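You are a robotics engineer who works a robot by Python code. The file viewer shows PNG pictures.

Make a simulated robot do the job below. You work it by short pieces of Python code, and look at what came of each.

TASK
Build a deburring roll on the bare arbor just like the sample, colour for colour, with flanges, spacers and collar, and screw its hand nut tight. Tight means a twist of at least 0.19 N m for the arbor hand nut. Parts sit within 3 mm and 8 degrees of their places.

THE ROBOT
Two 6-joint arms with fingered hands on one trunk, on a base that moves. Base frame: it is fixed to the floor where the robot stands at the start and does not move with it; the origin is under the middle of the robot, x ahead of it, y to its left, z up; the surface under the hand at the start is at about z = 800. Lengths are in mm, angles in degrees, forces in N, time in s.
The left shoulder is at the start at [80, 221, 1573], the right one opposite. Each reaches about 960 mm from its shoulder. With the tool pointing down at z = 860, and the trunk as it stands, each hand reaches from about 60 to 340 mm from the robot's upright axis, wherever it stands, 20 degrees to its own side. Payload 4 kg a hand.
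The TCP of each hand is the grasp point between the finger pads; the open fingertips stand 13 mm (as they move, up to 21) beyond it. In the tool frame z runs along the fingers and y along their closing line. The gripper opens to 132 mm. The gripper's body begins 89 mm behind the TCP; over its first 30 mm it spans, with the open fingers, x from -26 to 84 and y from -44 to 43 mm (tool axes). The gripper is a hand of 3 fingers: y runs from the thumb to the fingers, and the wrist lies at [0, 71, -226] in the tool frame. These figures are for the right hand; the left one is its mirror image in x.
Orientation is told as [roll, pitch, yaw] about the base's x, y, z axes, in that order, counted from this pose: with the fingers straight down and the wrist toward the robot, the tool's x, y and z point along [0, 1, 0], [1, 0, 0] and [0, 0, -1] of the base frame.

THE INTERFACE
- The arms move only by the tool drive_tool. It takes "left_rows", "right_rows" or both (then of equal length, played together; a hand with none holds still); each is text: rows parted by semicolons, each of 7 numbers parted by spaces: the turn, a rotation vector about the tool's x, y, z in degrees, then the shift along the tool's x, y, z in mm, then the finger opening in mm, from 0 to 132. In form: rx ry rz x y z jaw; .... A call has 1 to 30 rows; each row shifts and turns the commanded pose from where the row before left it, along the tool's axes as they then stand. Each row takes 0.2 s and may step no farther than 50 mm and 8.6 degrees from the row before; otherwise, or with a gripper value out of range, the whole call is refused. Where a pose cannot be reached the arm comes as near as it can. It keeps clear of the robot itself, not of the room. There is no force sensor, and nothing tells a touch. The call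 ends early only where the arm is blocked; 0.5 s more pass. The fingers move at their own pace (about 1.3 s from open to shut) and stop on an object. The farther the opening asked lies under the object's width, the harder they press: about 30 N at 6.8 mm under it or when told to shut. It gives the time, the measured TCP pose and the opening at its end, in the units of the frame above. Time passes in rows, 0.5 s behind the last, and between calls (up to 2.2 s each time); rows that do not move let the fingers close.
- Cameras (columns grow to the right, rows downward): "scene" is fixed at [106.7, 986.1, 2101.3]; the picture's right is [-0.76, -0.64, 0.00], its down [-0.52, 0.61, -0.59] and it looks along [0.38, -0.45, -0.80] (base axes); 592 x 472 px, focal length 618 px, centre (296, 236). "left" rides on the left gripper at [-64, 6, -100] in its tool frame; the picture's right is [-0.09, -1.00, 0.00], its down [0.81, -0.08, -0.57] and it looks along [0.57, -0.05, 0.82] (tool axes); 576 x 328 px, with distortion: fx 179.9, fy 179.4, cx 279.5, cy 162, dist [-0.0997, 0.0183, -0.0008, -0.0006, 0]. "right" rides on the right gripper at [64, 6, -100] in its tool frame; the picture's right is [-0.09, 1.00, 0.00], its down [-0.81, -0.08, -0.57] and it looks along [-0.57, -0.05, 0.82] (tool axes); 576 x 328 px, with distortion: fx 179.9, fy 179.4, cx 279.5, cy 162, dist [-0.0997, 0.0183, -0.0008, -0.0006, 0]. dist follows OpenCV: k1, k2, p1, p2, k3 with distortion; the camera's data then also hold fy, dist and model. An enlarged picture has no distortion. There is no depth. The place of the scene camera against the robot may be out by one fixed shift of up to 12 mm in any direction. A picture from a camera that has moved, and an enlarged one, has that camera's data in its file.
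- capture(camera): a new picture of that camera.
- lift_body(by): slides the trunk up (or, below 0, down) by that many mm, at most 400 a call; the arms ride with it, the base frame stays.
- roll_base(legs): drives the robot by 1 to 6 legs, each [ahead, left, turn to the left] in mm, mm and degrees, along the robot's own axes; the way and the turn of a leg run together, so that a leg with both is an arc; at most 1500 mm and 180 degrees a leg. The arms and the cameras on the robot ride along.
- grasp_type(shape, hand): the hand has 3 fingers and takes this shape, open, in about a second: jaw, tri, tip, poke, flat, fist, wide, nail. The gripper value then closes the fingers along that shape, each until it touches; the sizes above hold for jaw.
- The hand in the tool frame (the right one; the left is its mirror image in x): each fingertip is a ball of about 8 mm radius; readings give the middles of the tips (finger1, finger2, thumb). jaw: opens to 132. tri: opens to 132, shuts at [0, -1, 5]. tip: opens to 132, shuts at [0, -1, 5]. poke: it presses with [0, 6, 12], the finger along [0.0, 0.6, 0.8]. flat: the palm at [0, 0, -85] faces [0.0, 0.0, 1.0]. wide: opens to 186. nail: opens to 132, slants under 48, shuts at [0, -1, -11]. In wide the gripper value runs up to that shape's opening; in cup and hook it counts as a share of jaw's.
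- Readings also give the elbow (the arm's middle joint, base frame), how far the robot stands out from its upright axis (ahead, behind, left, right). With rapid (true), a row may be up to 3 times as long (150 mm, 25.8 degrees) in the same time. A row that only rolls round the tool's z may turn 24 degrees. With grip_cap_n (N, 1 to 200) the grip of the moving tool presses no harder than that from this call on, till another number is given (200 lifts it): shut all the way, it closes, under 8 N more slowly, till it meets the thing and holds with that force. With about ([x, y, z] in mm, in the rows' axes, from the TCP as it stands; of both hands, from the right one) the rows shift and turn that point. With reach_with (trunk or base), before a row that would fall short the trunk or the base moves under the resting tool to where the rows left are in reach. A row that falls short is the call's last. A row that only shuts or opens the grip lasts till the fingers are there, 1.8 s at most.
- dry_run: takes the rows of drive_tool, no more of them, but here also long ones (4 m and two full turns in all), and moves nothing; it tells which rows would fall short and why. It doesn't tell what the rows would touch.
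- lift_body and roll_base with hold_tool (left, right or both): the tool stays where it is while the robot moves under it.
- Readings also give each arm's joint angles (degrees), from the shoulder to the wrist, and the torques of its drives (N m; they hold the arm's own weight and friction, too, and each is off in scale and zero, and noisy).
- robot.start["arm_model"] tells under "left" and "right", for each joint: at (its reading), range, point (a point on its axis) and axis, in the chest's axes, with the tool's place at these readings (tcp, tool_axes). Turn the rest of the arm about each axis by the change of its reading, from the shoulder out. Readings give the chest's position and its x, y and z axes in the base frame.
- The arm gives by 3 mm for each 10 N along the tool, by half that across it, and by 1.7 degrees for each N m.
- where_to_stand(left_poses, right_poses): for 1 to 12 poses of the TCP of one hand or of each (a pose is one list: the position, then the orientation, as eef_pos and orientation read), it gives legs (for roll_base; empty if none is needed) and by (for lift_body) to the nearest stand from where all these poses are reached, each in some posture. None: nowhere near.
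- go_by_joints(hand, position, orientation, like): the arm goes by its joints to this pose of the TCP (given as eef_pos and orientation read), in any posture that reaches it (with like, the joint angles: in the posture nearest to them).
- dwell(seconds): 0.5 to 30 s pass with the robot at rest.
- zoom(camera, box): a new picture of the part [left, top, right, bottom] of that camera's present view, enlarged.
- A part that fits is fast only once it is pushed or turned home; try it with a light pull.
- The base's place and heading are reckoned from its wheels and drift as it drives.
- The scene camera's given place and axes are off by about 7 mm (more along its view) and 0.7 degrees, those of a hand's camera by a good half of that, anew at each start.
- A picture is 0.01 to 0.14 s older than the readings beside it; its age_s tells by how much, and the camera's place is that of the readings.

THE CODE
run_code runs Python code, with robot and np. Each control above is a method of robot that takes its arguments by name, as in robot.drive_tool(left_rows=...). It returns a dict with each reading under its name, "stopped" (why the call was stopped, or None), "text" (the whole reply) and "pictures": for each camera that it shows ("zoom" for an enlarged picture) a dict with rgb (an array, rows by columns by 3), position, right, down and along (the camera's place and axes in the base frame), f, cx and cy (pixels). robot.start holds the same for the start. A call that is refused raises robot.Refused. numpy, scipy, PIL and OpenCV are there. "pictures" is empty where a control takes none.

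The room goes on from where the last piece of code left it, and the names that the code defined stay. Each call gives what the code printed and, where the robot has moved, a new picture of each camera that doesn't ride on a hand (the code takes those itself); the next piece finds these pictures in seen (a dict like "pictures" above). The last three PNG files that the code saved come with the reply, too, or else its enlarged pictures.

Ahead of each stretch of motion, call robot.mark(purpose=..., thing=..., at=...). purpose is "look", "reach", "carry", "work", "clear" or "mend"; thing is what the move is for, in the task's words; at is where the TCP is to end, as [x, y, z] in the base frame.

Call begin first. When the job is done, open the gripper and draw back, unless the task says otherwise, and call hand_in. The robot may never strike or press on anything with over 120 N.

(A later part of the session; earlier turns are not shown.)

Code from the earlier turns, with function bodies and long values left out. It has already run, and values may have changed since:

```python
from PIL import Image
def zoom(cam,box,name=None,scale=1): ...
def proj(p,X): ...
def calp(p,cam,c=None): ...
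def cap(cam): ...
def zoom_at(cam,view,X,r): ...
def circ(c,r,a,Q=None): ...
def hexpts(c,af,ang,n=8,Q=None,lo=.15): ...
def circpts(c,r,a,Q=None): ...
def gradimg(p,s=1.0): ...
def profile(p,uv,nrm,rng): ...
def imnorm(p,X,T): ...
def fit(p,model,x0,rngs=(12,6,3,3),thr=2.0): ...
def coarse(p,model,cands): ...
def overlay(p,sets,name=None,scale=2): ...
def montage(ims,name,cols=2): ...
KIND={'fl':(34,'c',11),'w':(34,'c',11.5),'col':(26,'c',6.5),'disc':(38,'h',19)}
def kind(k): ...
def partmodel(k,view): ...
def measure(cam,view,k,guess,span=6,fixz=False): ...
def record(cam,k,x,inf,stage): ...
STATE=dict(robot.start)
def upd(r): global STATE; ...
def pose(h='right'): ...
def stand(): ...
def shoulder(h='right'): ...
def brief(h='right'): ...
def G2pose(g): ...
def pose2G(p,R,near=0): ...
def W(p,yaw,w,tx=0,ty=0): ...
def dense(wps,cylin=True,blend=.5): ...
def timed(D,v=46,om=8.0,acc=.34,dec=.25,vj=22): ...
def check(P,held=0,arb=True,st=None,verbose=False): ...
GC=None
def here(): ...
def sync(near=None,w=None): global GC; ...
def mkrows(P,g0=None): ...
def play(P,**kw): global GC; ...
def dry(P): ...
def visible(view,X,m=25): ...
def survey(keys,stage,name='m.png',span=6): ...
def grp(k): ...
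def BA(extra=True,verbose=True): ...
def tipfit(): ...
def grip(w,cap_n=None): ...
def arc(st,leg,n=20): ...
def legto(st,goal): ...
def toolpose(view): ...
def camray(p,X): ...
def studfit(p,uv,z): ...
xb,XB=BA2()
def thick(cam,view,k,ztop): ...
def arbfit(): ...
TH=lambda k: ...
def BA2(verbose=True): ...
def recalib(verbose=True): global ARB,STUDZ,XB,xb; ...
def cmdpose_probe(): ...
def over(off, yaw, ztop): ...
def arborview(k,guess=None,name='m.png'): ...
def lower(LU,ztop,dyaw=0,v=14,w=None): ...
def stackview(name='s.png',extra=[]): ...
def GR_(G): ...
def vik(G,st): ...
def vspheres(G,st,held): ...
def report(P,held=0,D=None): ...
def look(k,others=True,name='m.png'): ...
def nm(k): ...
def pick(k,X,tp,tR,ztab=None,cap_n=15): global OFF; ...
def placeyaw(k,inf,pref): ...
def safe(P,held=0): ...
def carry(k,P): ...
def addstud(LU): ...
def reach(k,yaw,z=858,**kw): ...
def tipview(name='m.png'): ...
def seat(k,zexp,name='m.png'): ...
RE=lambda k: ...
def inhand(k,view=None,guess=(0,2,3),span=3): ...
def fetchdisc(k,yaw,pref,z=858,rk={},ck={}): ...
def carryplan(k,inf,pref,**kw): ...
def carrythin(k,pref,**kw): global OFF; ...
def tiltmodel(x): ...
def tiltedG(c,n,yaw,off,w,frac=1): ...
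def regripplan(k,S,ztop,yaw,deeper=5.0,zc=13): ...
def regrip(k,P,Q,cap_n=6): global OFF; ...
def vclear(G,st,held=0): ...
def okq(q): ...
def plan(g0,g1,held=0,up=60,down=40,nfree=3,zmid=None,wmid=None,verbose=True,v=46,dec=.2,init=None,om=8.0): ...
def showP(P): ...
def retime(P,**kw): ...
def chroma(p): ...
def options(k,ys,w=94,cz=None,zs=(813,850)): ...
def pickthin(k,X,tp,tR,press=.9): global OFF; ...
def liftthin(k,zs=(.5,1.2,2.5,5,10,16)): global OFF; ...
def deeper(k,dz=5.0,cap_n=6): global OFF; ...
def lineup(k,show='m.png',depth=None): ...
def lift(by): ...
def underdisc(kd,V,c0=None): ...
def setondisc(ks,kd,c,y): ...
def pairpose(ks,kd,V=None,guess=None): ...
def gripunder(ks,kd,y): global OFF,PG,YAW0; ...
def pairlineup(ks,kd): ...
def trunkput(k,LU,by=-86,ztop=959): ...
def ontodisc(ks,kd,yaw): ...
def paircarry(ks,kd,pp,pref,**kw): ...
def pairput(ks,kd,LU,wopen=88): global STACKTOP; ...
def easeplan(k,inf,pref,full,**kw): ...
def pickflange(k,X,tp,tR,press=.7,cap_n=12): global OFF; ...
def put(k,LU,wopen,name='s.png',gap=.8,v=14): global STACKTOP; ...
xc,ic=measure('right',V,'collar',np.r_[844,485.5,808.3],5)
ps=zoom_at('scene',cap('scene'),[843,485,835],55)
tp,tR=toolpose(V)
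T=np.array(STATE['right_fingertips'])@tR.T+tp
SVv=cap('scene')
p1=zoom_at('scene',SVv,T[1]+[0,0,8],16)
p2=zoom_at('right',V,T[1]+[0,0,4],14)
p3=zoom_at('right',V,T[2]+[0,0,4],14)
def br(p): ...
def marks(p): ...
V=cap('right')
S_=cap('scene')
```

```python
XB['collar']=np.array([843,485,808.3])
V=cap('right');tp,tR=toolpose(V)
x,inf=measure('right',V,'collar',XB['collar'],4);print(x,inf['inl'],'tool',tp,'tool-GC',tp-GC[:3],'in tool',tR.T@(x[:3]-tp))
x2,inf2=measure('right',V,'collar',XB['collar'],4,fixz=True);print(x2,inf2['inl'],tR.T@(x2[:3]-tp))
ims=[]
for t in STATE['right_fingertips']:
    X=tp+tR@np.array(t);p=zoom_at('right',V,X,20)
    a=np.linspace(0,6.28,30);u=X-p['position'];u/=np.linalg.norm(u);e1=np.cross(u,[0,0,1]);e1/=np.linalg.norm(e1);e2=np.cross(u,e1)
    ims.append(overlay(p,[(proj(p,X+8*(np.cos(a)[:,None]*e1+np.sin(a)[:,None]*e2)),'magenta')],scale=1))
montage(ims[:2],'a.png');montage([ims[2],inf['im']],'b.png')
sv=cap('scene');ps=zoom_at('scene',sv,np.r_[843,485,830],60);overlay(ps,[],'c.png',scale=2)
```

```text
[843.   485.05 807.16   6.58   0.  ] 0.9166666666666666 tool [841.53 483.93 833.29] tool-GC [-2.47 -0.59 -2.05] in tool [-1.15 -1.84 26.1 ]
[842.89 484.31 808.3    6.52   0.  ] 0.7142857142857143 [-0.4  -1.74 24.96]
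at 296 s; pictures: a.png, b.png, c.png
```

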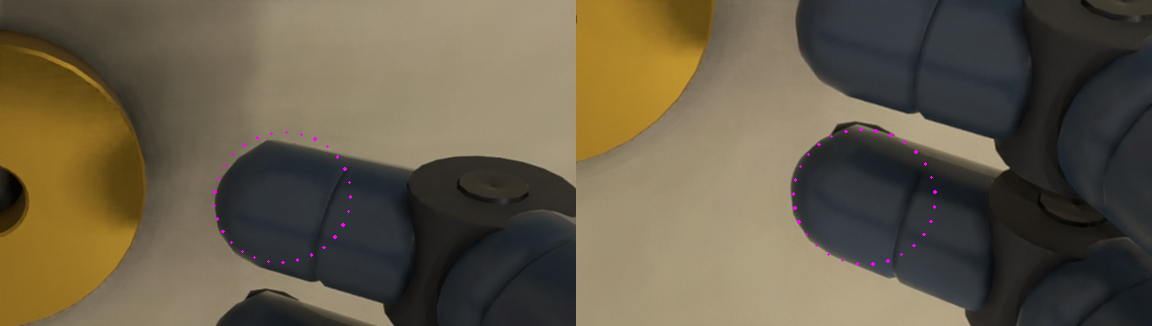

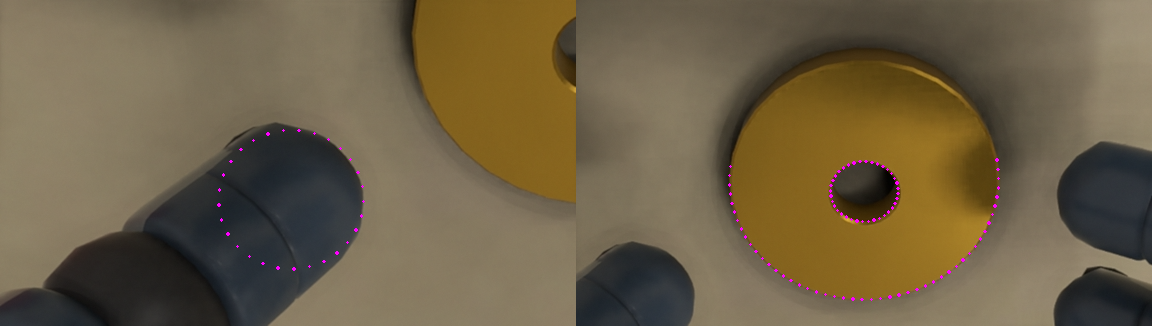

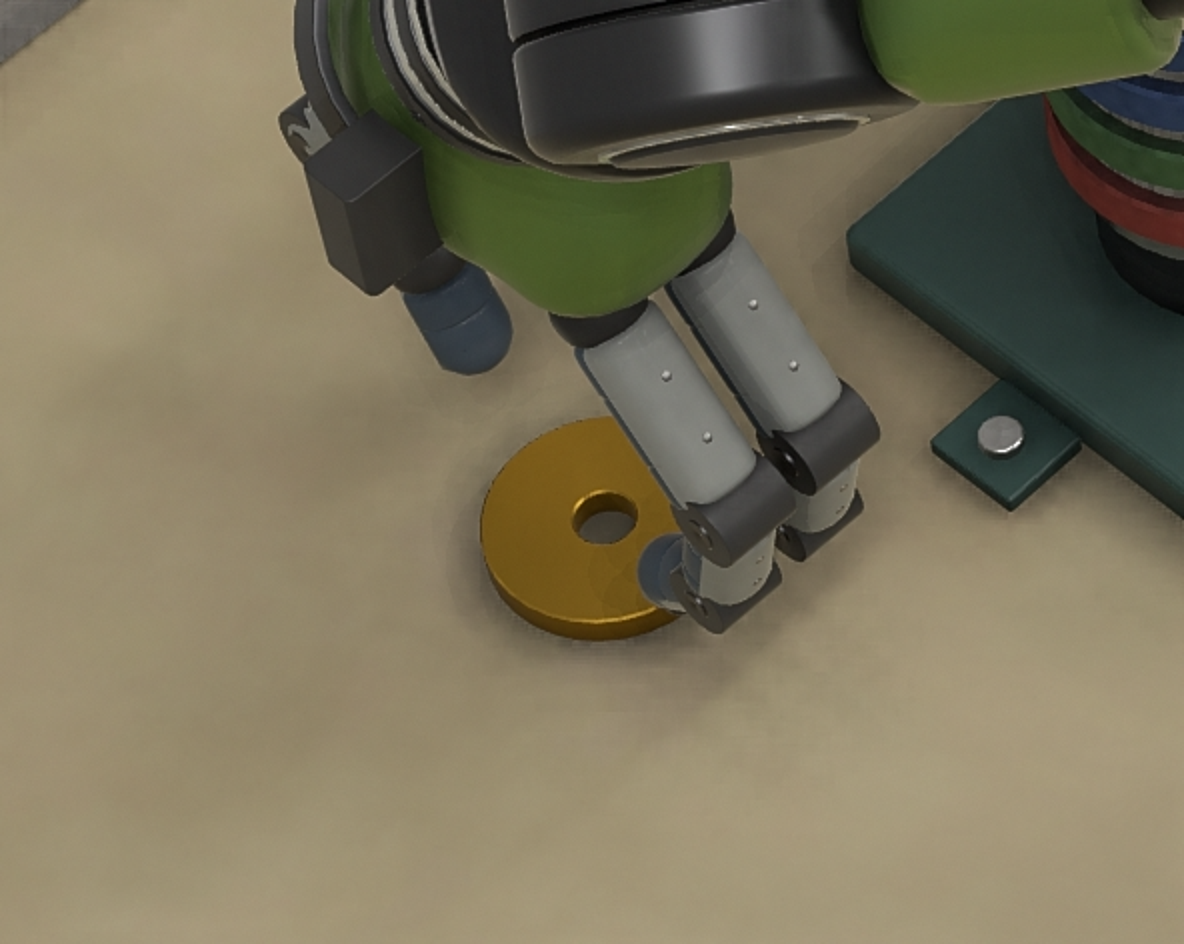

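```python
g=here();d=np.array([2.0,1.0,-30.6]);a=g.copy();a[:3]+=d*[1,1,.45];b=g.copy();b[:3]+=d;b[6]=54.5
P=timed(dense([g,a,b],cylin=False),v=16,acc=.5,dec=.2);print(P.round(1));dry(P)
robot.mark(purpose='reach',thing='collar',at=list(b[:3].round()))
tq0=np.array(STATE['right_joint torques'])
play(P,grip_cap_n=5)
print(STATE['right_fingertips'],STATE['right_joint torques'],tq0)
x,inf=inhand('collar',guess=(0,1,-3.5));print('in hand',x.round(2),inf['inl'],'tool',inf['tp'],inf['tp']-GC[:3]);inf['im'].save('m.png')
sv=cap('scene');ps=zoom_at('scene',sv,np.r_[843,485,815],50);overlay(ps,[],'c.png',scale=2)
```

```text
[[844.5 484.7 832.2 178.   -0.8   0.   58. ]
 [845.5 485.3 823.8 178.   -0.8   0.   57.8]
 [846.  485.5 815.6 178.   -0.8   0.   56.7]
 [846.  485.5 809.7 178.   -0.8   0.   55.5]
 [846.  485.5 806.  178.   -0.8   0.   54.8]
 [846.  485.5 804.7 178.   -0.8   0.   54.5]]
every row is in reach
t 297.6 at [846.  485.5 804.7 178.   -0.8   0.   54.5] err [-2.4  -0.22 -0.93 -0.    0.2  -0.1 ] w 54.9 chest z 1540.0
[[12.0, 34.7, -5.3], [-11.8, 35.5, -5.9], [0.2, -37.1, -6.7]] [-1.39, 10.61, -0.84, 4.51, -0.2, 0.24, 0.31] [-0.5  11.03 -0.75  6.16 -0.59  0.18  0.2 ]
in hand [ 0.95  1.54 -5.78  0.8  -0.06  6.43  0.  ] 0.9038461538461539 tool [843.19 484.67 803.31] [-2.81 -0.85 -1.42]
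at 298 s; pictures: scene, m.png, c.png
```

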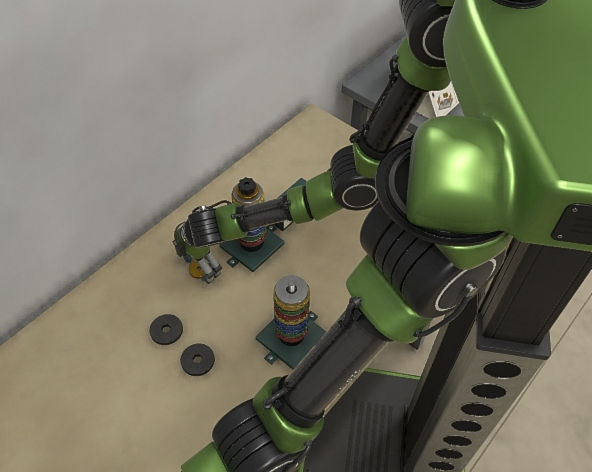

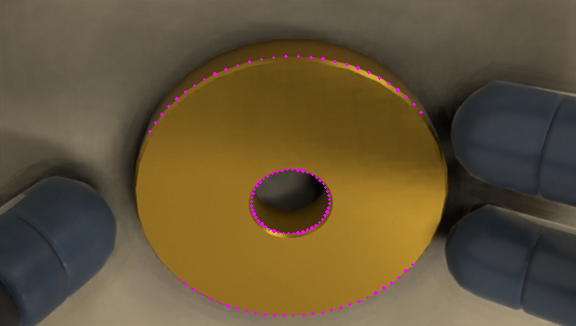

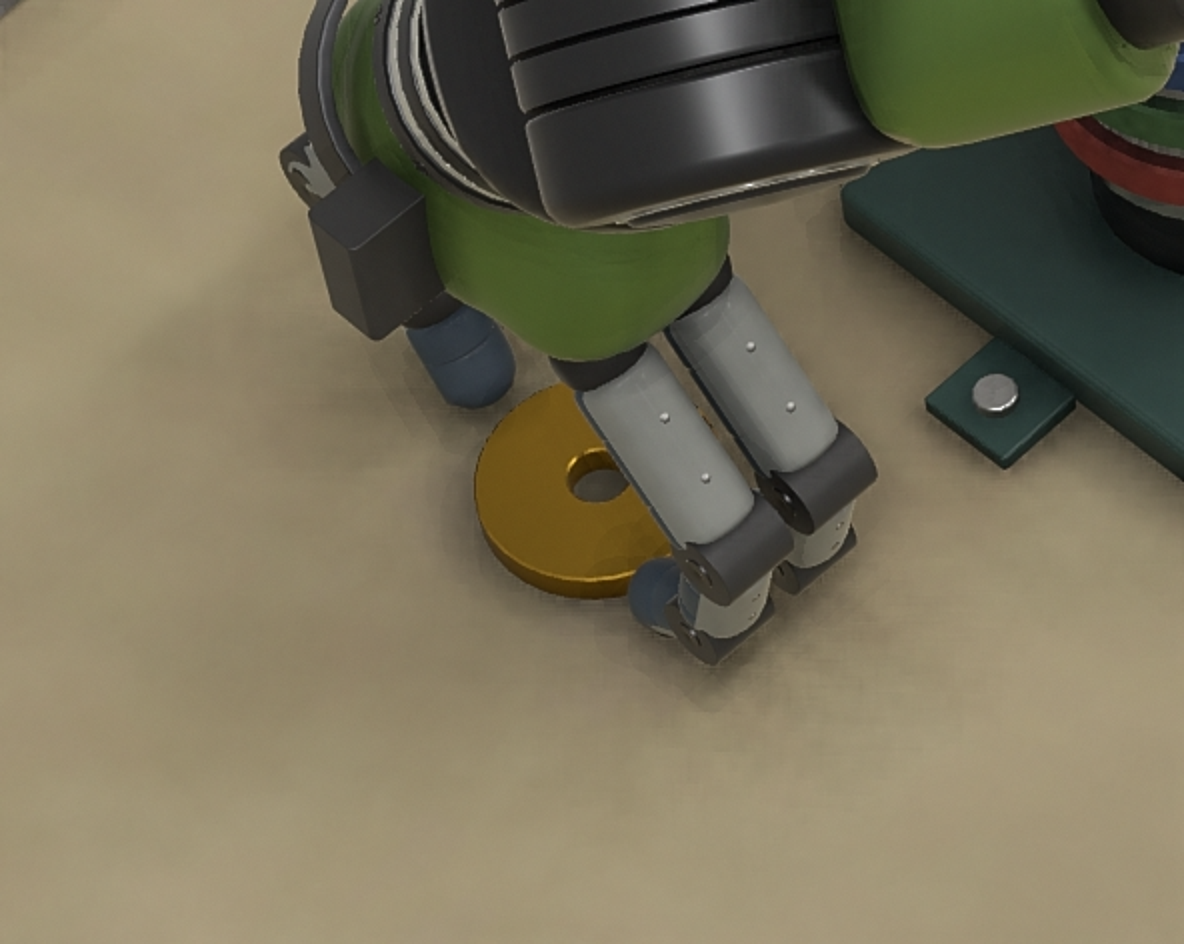

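```python
grip(0,5)
print(STATE['right_joint torques'])
x,inf=inhand('collar',guess=(0.5,1,-5.5));print('in hand',x.round(2),inf['inl'],'tool',inf['tp'],inf['tp']-GC[:3]);inf['im'].save('m.png')
sv=cap('scene');ps=zoom_at('scene',sv,np.r_[843,485,815],50);overlay(ps,[],'c.png',scale=2)
```

```text
t 298.6 at [846.  485.5 804.7 178.   -0.8   0.    0. ] err [-2.9   0.48 -2.33 -0.   -0.   -0.1 ] w 41.6 chest z 1539.9
tips [[11.9, 29.0, -10.9], [-12.3, 29.1, -10.7], [0.5, -27.4, -13.0]]
[-0.17, 10.59, -0.9, 5.71, -0.65, 0.08, 0.22]
in hand [ 1.76  0.27 -7.04  0.83 -0.11  6.42  0.  ] 0.8942307692307693 tool [844.21 484.72 802.07] [-1.79 -0.79 -2.67]
at 299 s; pictures: scene, m.png, c.png
```

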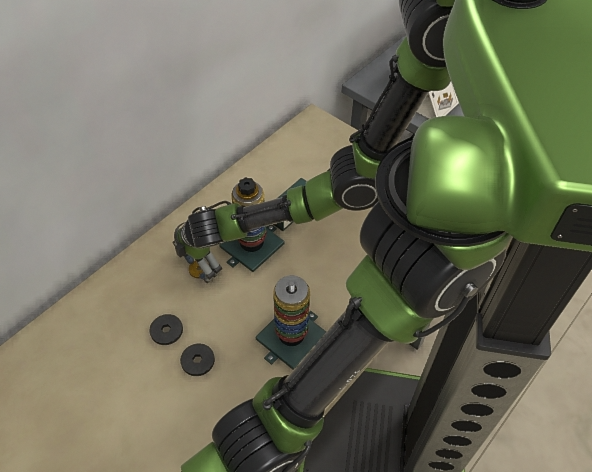

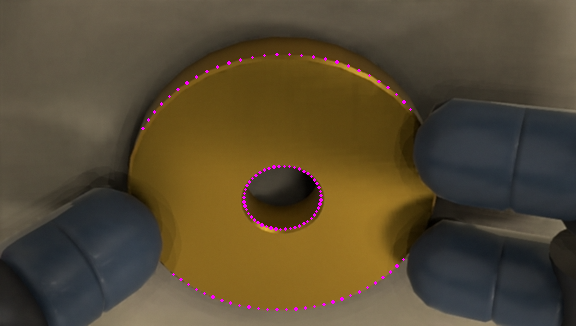

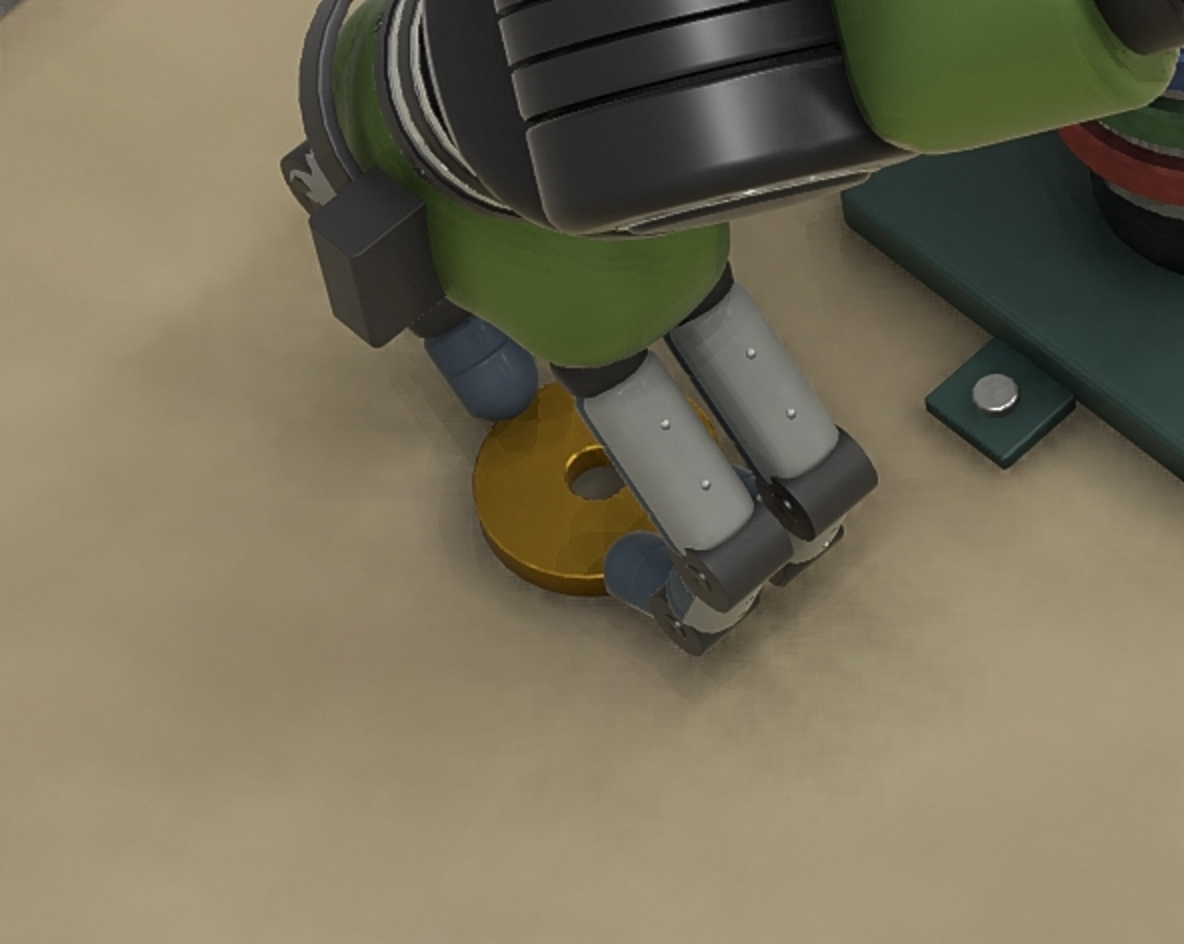

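```python
g=here();o=g.copy();o[6]=52.5
P=np.array([o]+[o+[0.2*f,-1.0*f,-z,0,0,0,0] for f,z in ((.8,1.5),(1,3.6),(1,5.2),(1,6.0))])
robot.mark(purpose='mend',thing='collar',at=list(P[-1,:3].round()))
play(P,grip_cap_n=8)
def rep(gz):
    x,inf=inhand('collar',guess=(0.5,.7,gz));T=np.array(STATE['right_fingertips']);pl=x[2]+np.tan(np.radians(x[3]))*(T[:,1]-x[1])-np.tan(np.radians(x[4]))*(T[:,0]-x[0])
    print('in hand',x.round(2),'inl %.2f'%inf['inl'],'tool',inf['tp'],inf['tp']-GC[:3],'\ntips',T.tolist(),'depth under top',(T[:,2]-pl).round(2),'radial gap',(np.hypot(T[:,0]-x[0],T[:,1]-x[1])-34).round(2),'\ntq',STATE['right_joint torques'],'top z',inf['c'].round(2));inf['im'].save('m.png');return x,inf
x,inf=rep(-9)
sv=cap('scene');ps=zoom_at('scene',sv,np.r_[843,485,815],50);overlay(ps,[],'c.png',scale=2)
```

```text
t 300.6 at [846.2 484.5 798.7 178.   -0.8   0.   52.5] err [-0.    0.48  2.57  0.2   0.8  -0.4 ] w 52.2 chest z 1539.4
in hand [ 1.46  1.49 -8.4   0.28 -0.18  6.42  0.  ] inl 0.92 tool [845.84 485.36 800.4 ] [-0.36  0.84  1.67] 
tips [[12.2, 33.5, -7.7], [-12.1, 33.7, -8.3], [-0.3, -35.0, -9.5]] depth under top [ 0.51 -0.02 -0.92] radial gap [-0.23  0.95  2.53] 
tq [-0.34, 6.02, -0.94, 2.12, -0.02, -0.17, 0.22] top z [844.33 483.91 808.8 ]
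at 301 s; pictures: scene, m.png, c.png
```

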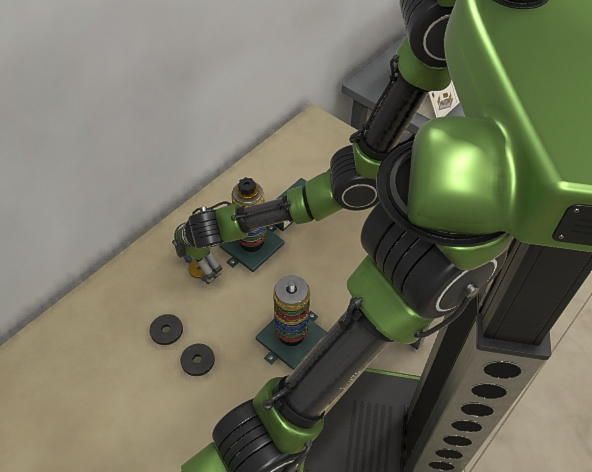

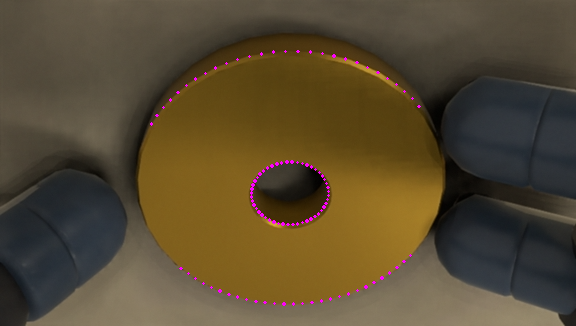

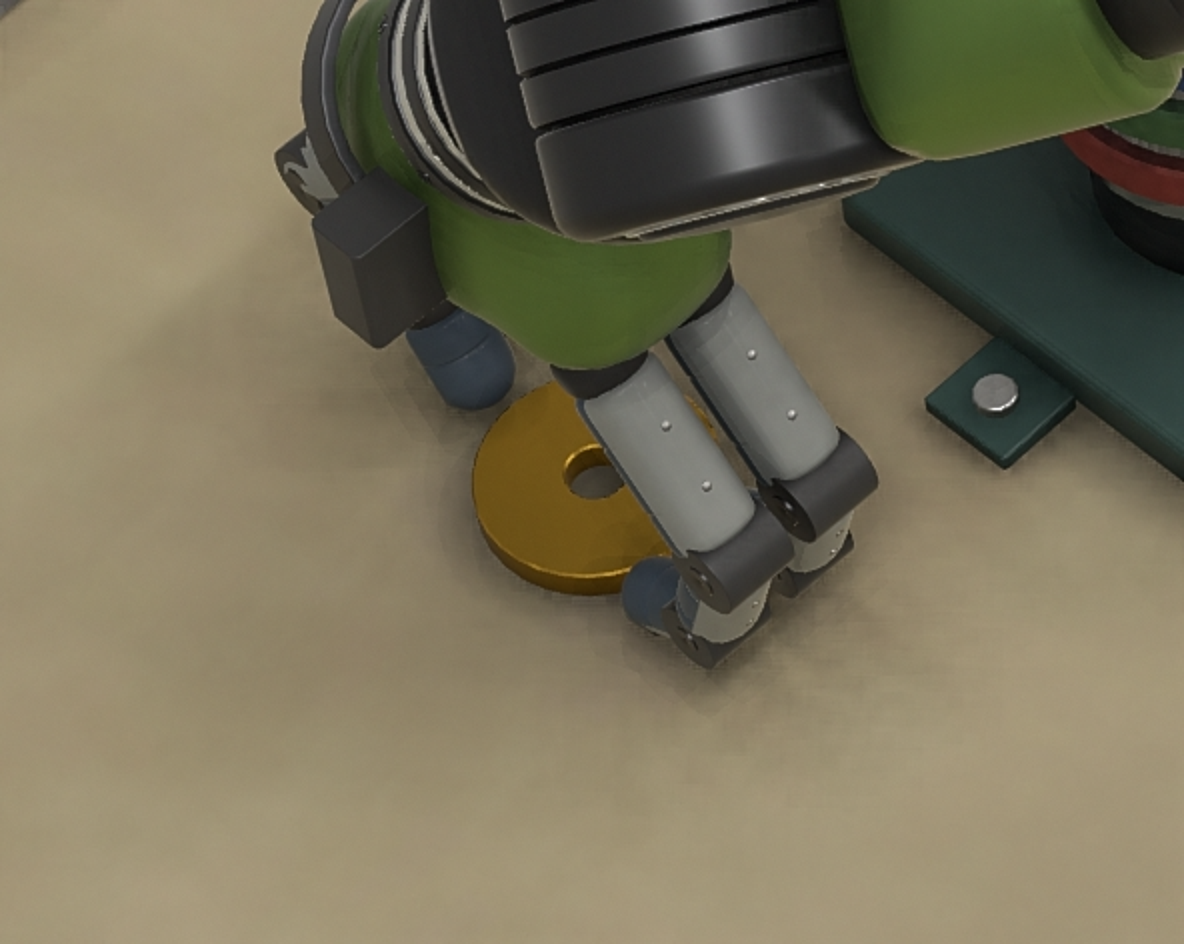

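```python
g=here();c=g.copy();c[6]=0
robot.mark(purpose='reach',thing='collar',at=list(c[:3].round()))
play(np.array([c]),grip_cap_n=10)
x,inf=rep(-10.5)
sv=cap('scene');ps=zoom_at('scene',sv,np.r_[843,485,815],50);overlay(ps,[],'c.png',scale=2)
```

```text
t 301.9 at [846.2 484.5 798.7 178.   -0.8   0.    0. ] err [-2.4   0.48  0.67  0.2   0.3  -0.2 ] w 43.7 chest z 1539.4
in hand [  1.17   0.89 -10.98   0.56  -0.16   6.42   0.  ] inl 0.91 tool [844.31 484.64 797.01] [-1.89  0.12 -1.73] 
tips [[11.2, 29.5, -10.8], [-12.0, 30.6, -10.8], [0.0, -30.6, -12.0]] depth under top [-0.13 -0.08 -0.71] radial gap [-3.68 -1.5  -2.49] 
tq [-0.52, 9.06, -0.85, 3.64, -0.22, -0.13, 0.11] top z [843.49 483.47 807.99]
at 302 s; pictures: scene, m.png, c.png
```

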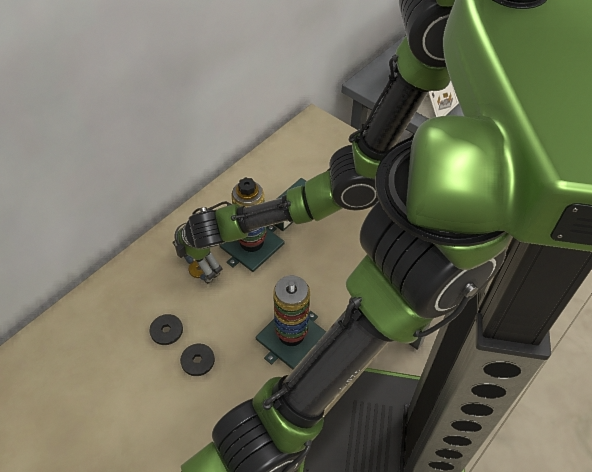

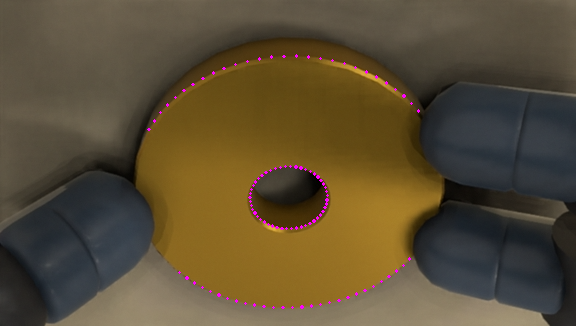

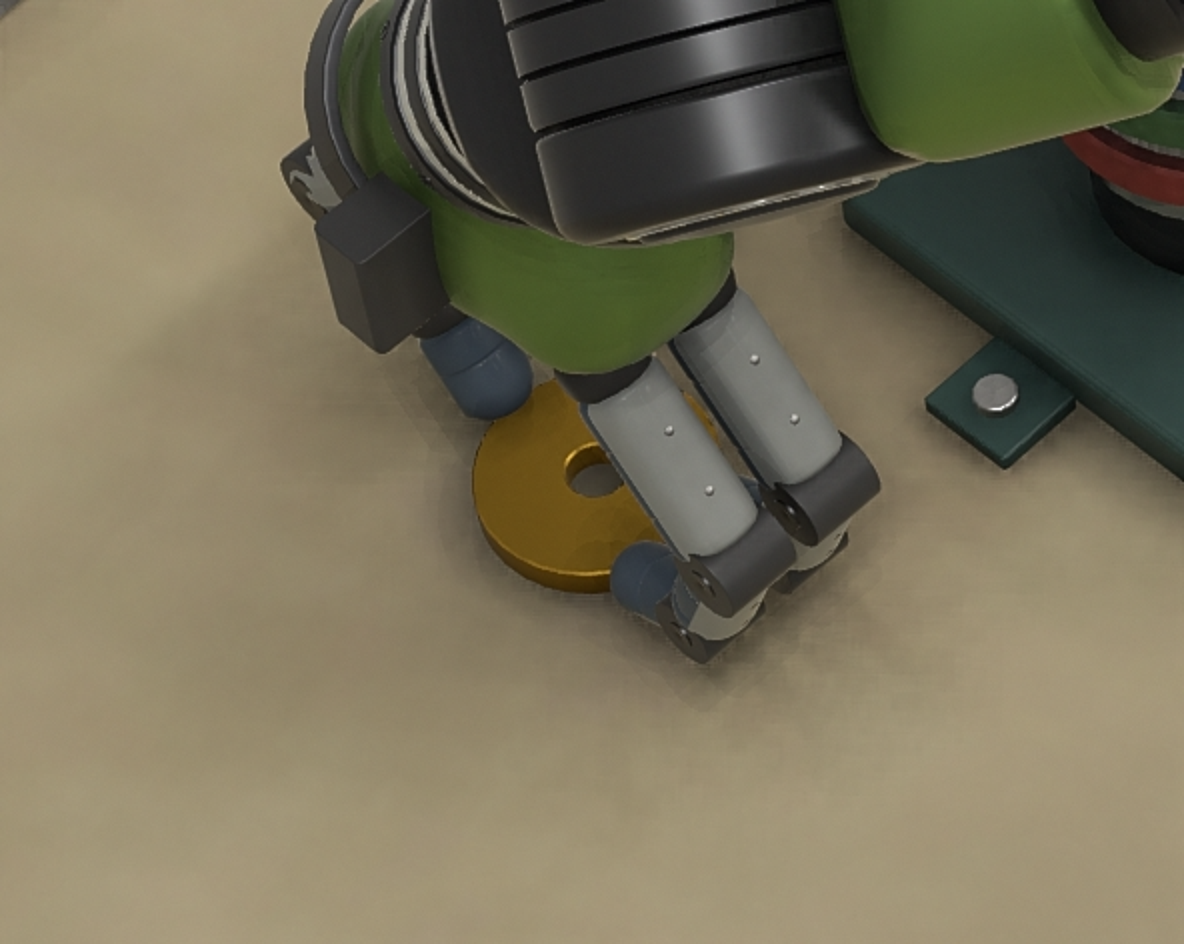

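```python
g=here();robot.mark(purpose='carry',thing='collar',at=list((g[:3]+[0,0,12]).round()))
play(np.array([g+[0,0,z,0,0,0,0] for z in (1.2,2.6,4.5,8,12)]))
x,inf=rep(-10 )
sv=cap('scene');ps=zoom_at('scene',sv,np.r_[843,485,815],50);overlay(ps,[],'c.png',scale=2)
```

```text
t 303.4 at [846.2 484.5 810.7 178.   -0.8   0.    0. ] err [-2.1   0.28 -0.73 -0.   -0.   -0.1 ] w 30.3 chest z 1539.4
in hand [  7.36   3.15 -15.95  -3.2   -6.85   6.72   0.  ] inl 0.24 tool [844.59 484.72 809.56] [-1.61  0.2  -1.17] 
tips [[11.7, 22.4, -10.8], [-11.8, 23.0, -10.8], [-0.5, -23.0, -14.1]] depth under top [5.7  8.56 1.33] radial gap [-14.27  -6.42  -6.69] 
tq [0.02, 11.83, -0.88, 5.75, -0.48, 0.16, 0.12] top z [841.42 477.44 825.54]
at 304 s; pictures: scene, m.png, c.png
```

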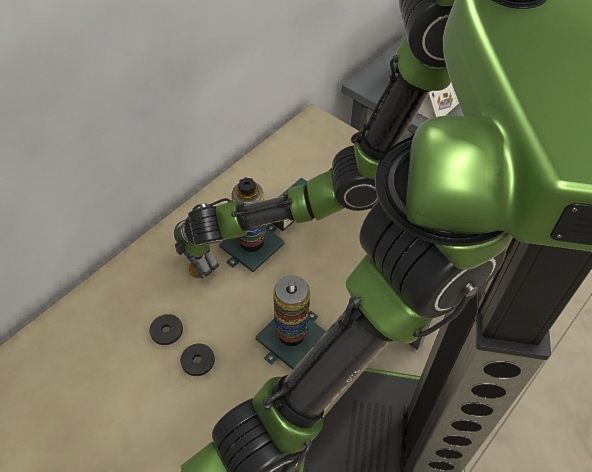

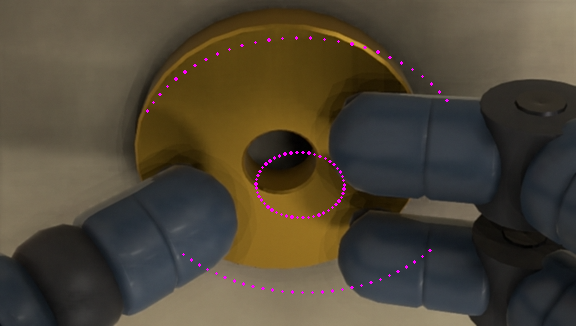

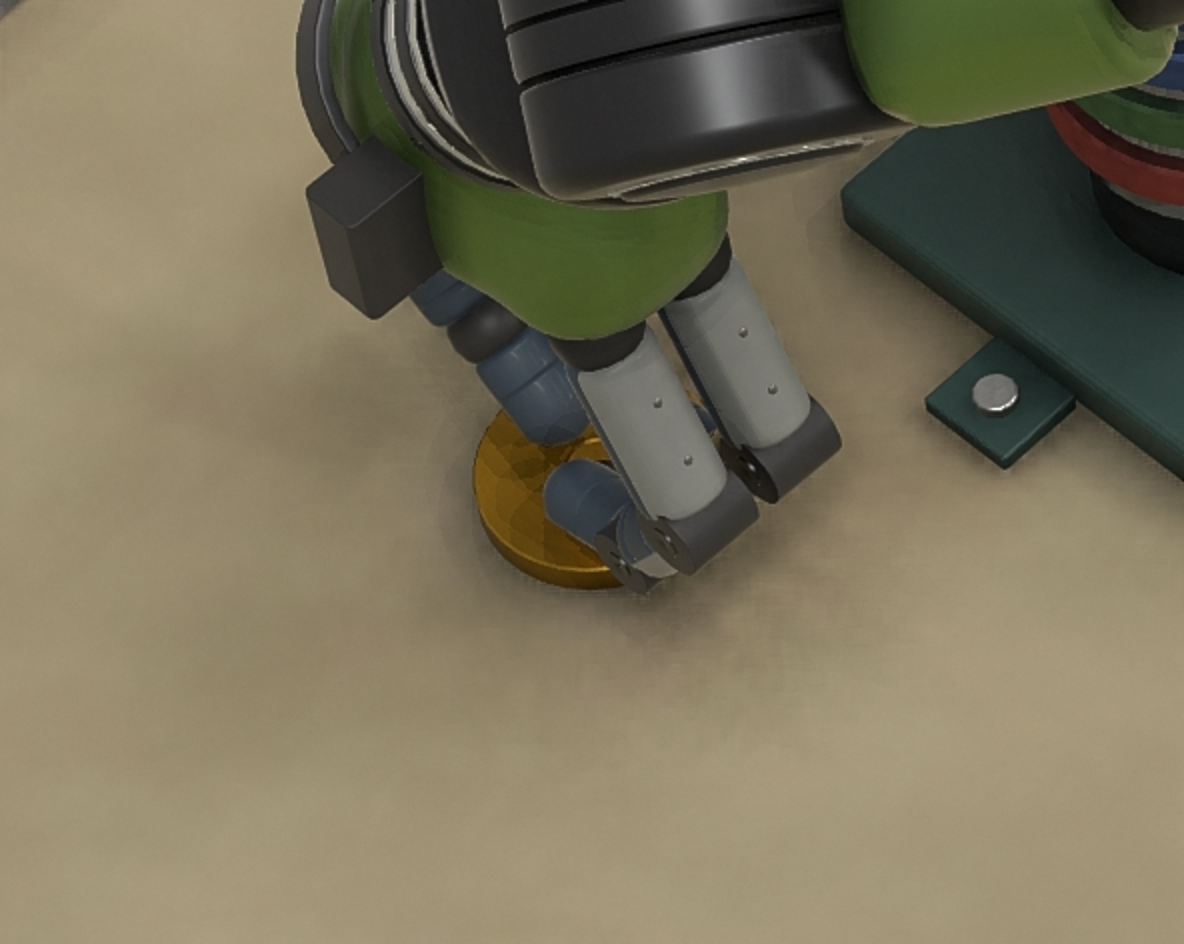

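```python
C0=np.array([843.5,484]);B1=XB['blk1'][:2]
st=stand()
for yaw in (180,190,200,210):
    u=np.array([np.sin(np.radians(yaw)),-np.cos(np.radians(yaw))])
    G=np.array([W([*C0,813],yaw,50),W([*(B1-69*u),813],yaw,50),W([*(B1-52*u),820],yaw,50,0,18),W([*(B1-52*u),820],yaw,50,0,-18)])
    q,mg,c=vclear(G,st,26);print(yaw,mg.round(0),{k:v.round(0).tolist() for k,v in c.items() if k in('sample','stud','stack','wall','body')});print(q.round(0))
print(G2pose(W([0,0,0],200,0,0,18))[1].round(2))
```

```text
180 [ 36.  43. -11.  29.] {'sample': [26.0, 115.0, 168.0, 102.0], 'wall': [124.0, 188.0, 188.0, 188.0], 'stud': [125.0, 75.0, 131.0, 72.0], 'stack': [106.0, 66.0, 124.0, 58.0], 'body': [50.0, 35.0, 3.0, 46.0]}
[[ -13.    9.    0.   64.  -36.  -48. -118.]
 [ -28.   16.    0.   54.  -42.  -55. -102.]
 [ -33.   38.    0.   16.  -51.  -61.  -95.]
 [ -24.    8.    0.   64.  -36.  -41.  -98.]]
190 [30. 36. -0. 22.] {'sample': [33.0, 115.0, 168.0, 94.0], 'wall': [125.0, 177.0, 181.0, 179.0], 'stud': [129.0, 82.0, 126.0, 89.0], 'stack': [109.0, 72.0, 118.0, 72.0], 'body': [52.0, 37.0, 4.0, 47.0]}
[[ -12.    8.    0.   65.  -30.  -42. -131.]
 [ -26.   16.    0.   54.  -39.  -48. -113.]
 [ -33.   38.    0.   16.  -54.  -54. -101.]
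 [ -21.    9.    0.   63.  -26.  -34. -116.]]
200 [25. 29.  9. 17.] {'sample': [31.0, 122.0, 171.0, 80.0], 'wall': [127.0, 168.0, 176.0, 171.0], 'stud': [135.0, 90.0, 105.0, 106.0], 'stack': [114.0, 80.0, 101.0, 89.0], 'body': [53.0, 38.0, 12.0, 46.0]}
[[ -10.    7.    0.   67.  -21.  -38. -147.]
 [ -24.   16.    0.   54.  -33.  -41. -126.]
 [ -32.   31.    0.   29.  -52.  -50. -113.]
 [ -18.   11.    0.   60.  -11.  -29. -138.]]
210 [ 6. 23. 18.  9.] {'sample': [20.0, 112.0, 177.0, 72.0], 'wall': [131.0, 161.0, 173.0, 159.0], 'stud': [141.0, 101.0, 95.0, 120.0], 'stack': [121.0, 91.0, 91.0, 106.0], 'body': [54.0, 38.0, 18.0, 45.0]}
[[  -8.    6.    0.   67.  -10.  -35. -166.]
 [ -22.   17.    0.   53.  -25.  -35. -142.]
 [ -31.   27.    0.   35.  -49.  -45. -125.]
 [ -15.   14.    0.   56.    7.  -28. -163.]]
[[ 0.33 -0.94  0.11]
 [-0.89 -0.34 -0.29]
 [ 0.31  0.   -0.95]]
at 304 s; pictures: none, as the robot has not moved
```

```python
g=here();b=g.copy();b[2]=836;b[3]=192;b[6]=30
a=g.copy();a[2]+=12;a[3]+=3;a[6]=10
P=timed(dense([g,a,b],cylin=False),v=16,om=7,acc=.6,dec=.5);safe(P)
robot.mark(purpose='mend',thing='collar',at=list(b[:3].round()))
play(P)
upd(robot.grasp_type(shape='jaw',hand='right'));GC[6]=132;print(STATE['right_gripper_width'],STATE['right_fingertips'],STATE['t'])
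V=cap('right');tp,tR=toolpose(V);XB['collar']=np.array([843.5,484,808.3])
x,inf=measure('right',V,'collar',XB['collar'],5);print(x,inf['inl'],'tool',tp,'tool-GC',tp-GC[:3],'in tool',tR.T@(x[:3]-tp))
x1,inf1=inhand('collar',V,guess=tR.T@(x[:3]-tp));print(x1,inf1['inl'],inf1['c'])
sv=cap('scene');xb1,ib=measure('scene',sv,'blk1',XB['blk1'],4,fixz=True);print('blk1 scene',xb1,ib['inl'])
montage([inf1['im'],overlay(V,[],scale=1)],'m.png')
```

```text
t 305.9 at [846.2 484.5 836.  192.   -0.8   0.   30. ] err [-1.4  -0.02 -2.2  -0.2  -0.1   0.3 ] w 29.4 chest z 1539.4
129.5 [[11.6, 72.2, 6.0], [-11.8, 72.0, 6.1], [0.4, -71.5, 5.3]] 306.8
[844.44 485.36 806.05   7.02   0.  ] 0.9166666666666666 tool [844.89 484.18 833.76] tool-GC [-1.31 -0.34 -2.24] in tool [-1.31 -0.28 27.7 ]
[-0.36 -0.15 25.83  1.1   0.05  6.96  0.  ] 0.9134615384615384 [844.54 484.41 807.93]
blk1 scene [778.58 654.55 812.35  19.88  54.61] 0.8571428571428571
at 307 s; pictures: scene, m.png
```

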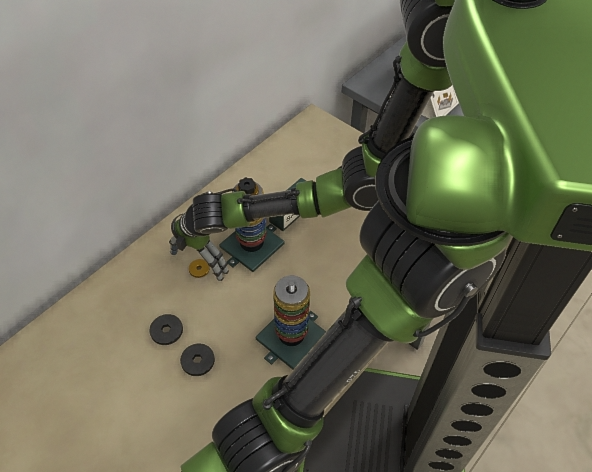

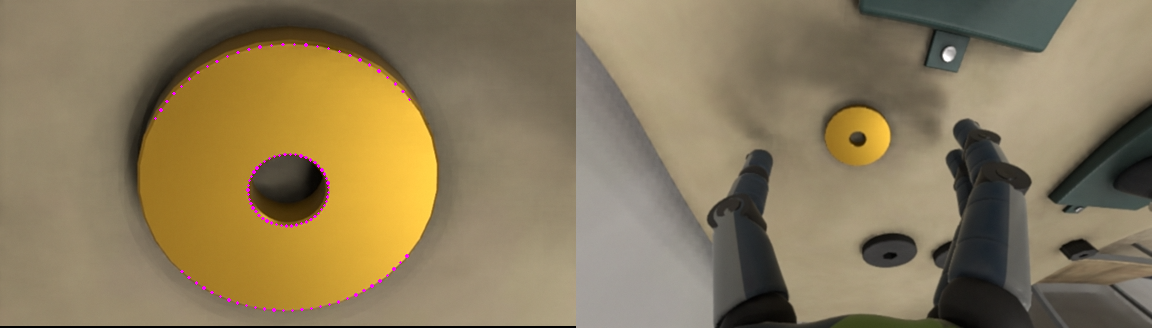

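```python
d=inf1['c']-(tp+tR@np.array([0,1.0,4.4-1.5]));print(d)
g=here();a=g.copy();a[:3]+=d*[1,1,.3];a[6]=58;b=g.copy();b[:3]+=d;b[6]=57
P=timed(dense([g,a,b],cylin=False,blend=[(.3,.3)]),v=12,acc=.6,dec=.25);print(P.round(1));c=b.copy();c[6]=0
robot.mark(purpose='mend',thing='collar',at=list(b[:3].round()))
play(np.vstack([P,b,c]),grip_cap_n=8)
x,inf=rep(4.3)
```

```text
[  0.68   0.46 -22.95]
[[846.3 484.6 835.5 192.   -0.8   0.  126.2]
 [846.4 484.7 834.  192.   -0.8   0.  110. ]
 [846.6 484.8 832.1 192.   -0.8   0.   90.3]
 [846.8 484.9 830.1 192.   -0.8   0.   71. ]
 [846.9 485.  824.4 192.   -0.8   0.   57.7]
 [846.9 485.  818.2 192.   -0.8   0.   57.3]
 [846.9 485.  814.5 192.   -0.8   0.   57.1]
 [846.9 485.  813.1 192.   -0.8   0.   57. ]]
t 309.8 at [846.9 485.  813.1 192.   -0.8   0.    0. ] err [ 0.92  0.33  1.05 -0.2   0.4   0.1 ] w 45.9 chest z 1539.4
in hand [1.76 1.36 4.86 0.4  0.29 6.47 0.  ] inl 0.83 tool [846.79 485.09 814.25] [-0.09  0.12  1.19] 
tips [[12.8, 32.4, 5.3], [-11.8, 31.1, 5.0], [0.1, -30.5, 3.7]] depth under top [ 0.28 -0.14 -0.95] radial gap [-1.06 -1.32 -2.1 ] 
tq [-0.71, 7.55, -0.72, 2.84, -0.04, -0.19, 0.22] top z [845.78 483.07 809.4 ]
at 310 s; pictures: scene, m.png
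```

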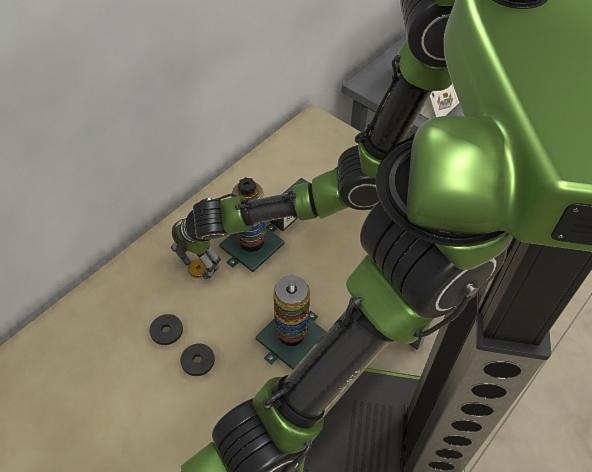

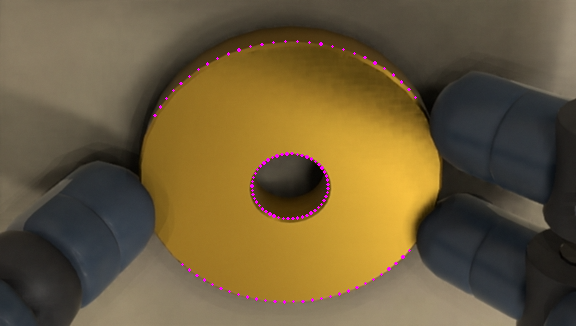

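```python
YAWC=192;u=np.array([np.sin(np.radians(YAWC)),-np.cos(np.radians(YAWC))]);B1=np.array([778.8,654.5])
d=(B1-72*u)-np.array([845.0,483.6]);g=here();a=g.copy();a[:2]+=d*.08;a[2]+=1.2;b=g.copy();b[:2]+=d;b[2]+=1.2
P=timed(dense([g,a,b],cylin=False),v=24,acc=.3,dec=.25);print(P.round(1));safe(P,26)
robot.mark(purpose='carry',thing='collar',at=list(b[:3].round()))
play(P)
x,inf=rep(4.6)
sv=cap('scene');ps=zoom_at('scene',sv,np.r_[790,615,812],70);overlay(ps,[],'c.png',scale=2)
```

```text
[[845.3 488.  813.5 192.   -0.8   0.    0. ]
 [841.  496.5 814.  192.   -0.8   0.    0. ]
 [834.  510.3 814.2 192.   -0.8   0.    0. ]
 [824.5 528.9 814.2 192.   -0.8   0.    0. ]
 [814.6 548.3 814.3 192.   -0.8   0.    0. ]
 [806.5 564.2 814.3 192.   -0.8   0.    0. ]
 [800.6 575.8 814.3 192.   -0.8   0.    0. ]
 [797.  582.8 814.3 192.   -0.8   0.    0. ]
 [795.6 585.4 814.3 192.   -0.8   0.    0. ]]
t 312.1 at [795.6 585.4 814.3 192.   -0.8   0.    0. ] err [-2.35  0.55  0.85 -0.2  -0.1   0.2 ] w 44.9 chest z 1539.4
in hand [0.94 1.55 6.12 0.89 0.34 6.96 0.  ] inl 0.87 tool [793.42 586.84 813.66] [-2.23  1.39 -0.59] 
tips [[12.8, 32.4, 5.3], [-12.2, 30.4, 4.8], [0.6, -29.3, 3.5]] depth under top [-1.23 -1.84 -2.14] radial gap [-0.95 -2.3  -3.15] 
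tq [-1.35, 12.97, -0.78, 5.13, -0.37, 0.33, 0.41] top z [792.   585.56 807.57]
at 312 s; pictures: scene, m.png, c.png
```

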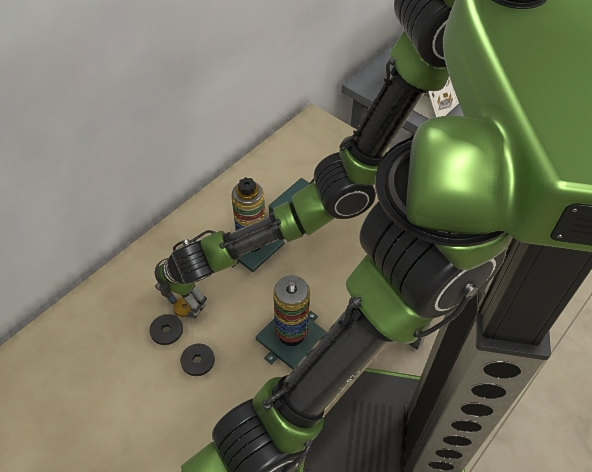

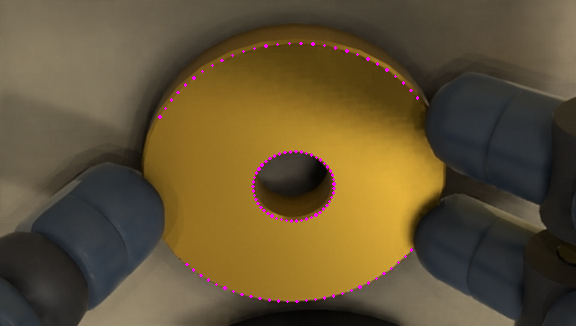

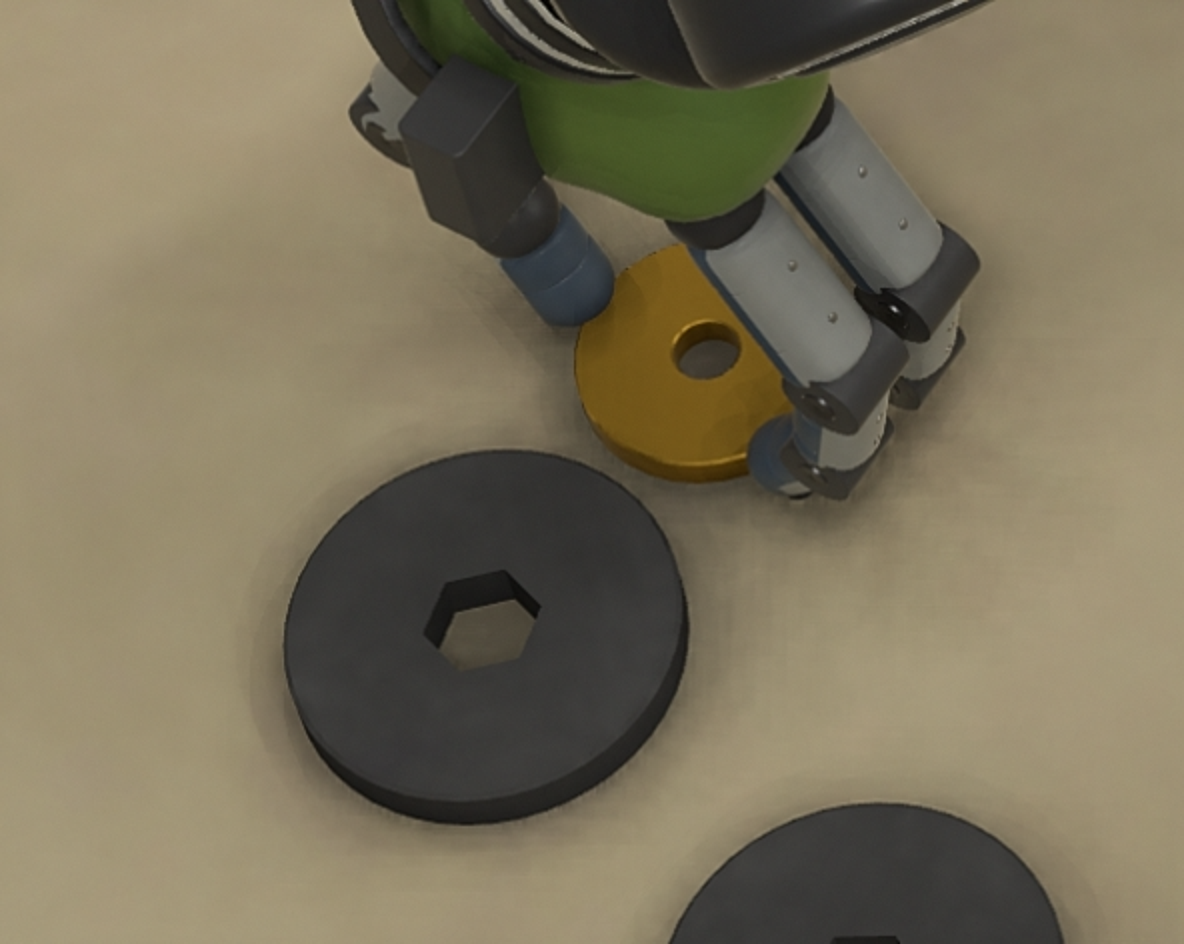

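```python
g=here();robot.mark(purpose='work',thing='collar',at=list((g[:3]-[0,0,2]).round()))
play(np.array([g-[0,0,z,0,0,0,0] for z in (1.4,2.3)]),grip_cap_n=6)
x,inf=rep(4.6)
V=cap('right')
def fixfit(V,guess):
    tp,tR=toolpose(V);p=zoom_at('right',V,tp+tR@np.array(guess,float),30);return p
sv=cap('scene');xb1,ib=measure('scene',sv,'blk1',XB['blk1'],4,fixz=True);print('blk1 scene',xb1,ib['inl'])
xc,ic=measure('scene',sv,'collar',np.r_[792,585.6,808.3],4,fixz=True);print('collar scene',xc,ic['inl'],'D',np.linalg.norm(xc[:2]-xb1[:2]));ic['im'].save('c.png')
```

```text
t 313.1 at [795.6 585.4 812.  192.   -0.8   0.    0. ] err [-1.35 -0.15  1.35 -0.1   0.1   0.1 ] w 45.8 chest z 1539.2
in hand [1.02 2.15 5.43 0.62 0.26 6.96 0.  ] inl 0.88 tool [794.71 585.2  812.83] [-0.94 -0.24  0.88] 
tips [[12.8, 32.4, 5.3], [-12.4, 31.7, 5.7], [0.6, -29.3, 3.5]] depth under top [-0.4  -0.11 -1.59] radial gap [-1.54 -1.55 -2.55] 
tq [-0.73, 10.57, -0.86, 3.01, 0.02, 0.34, 0.45] top z [792.74 583.73 807.43]
blk1 scene [778.59 654.5  812.35  19.81  54.3 ] 0.8571428571428571
collar scene [789.64 582.43 808.3    6.77   0.  ] 0.20238095238095238 D 72.91261157294505
at 313 s; pictures: scene, m.png, c.png
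```

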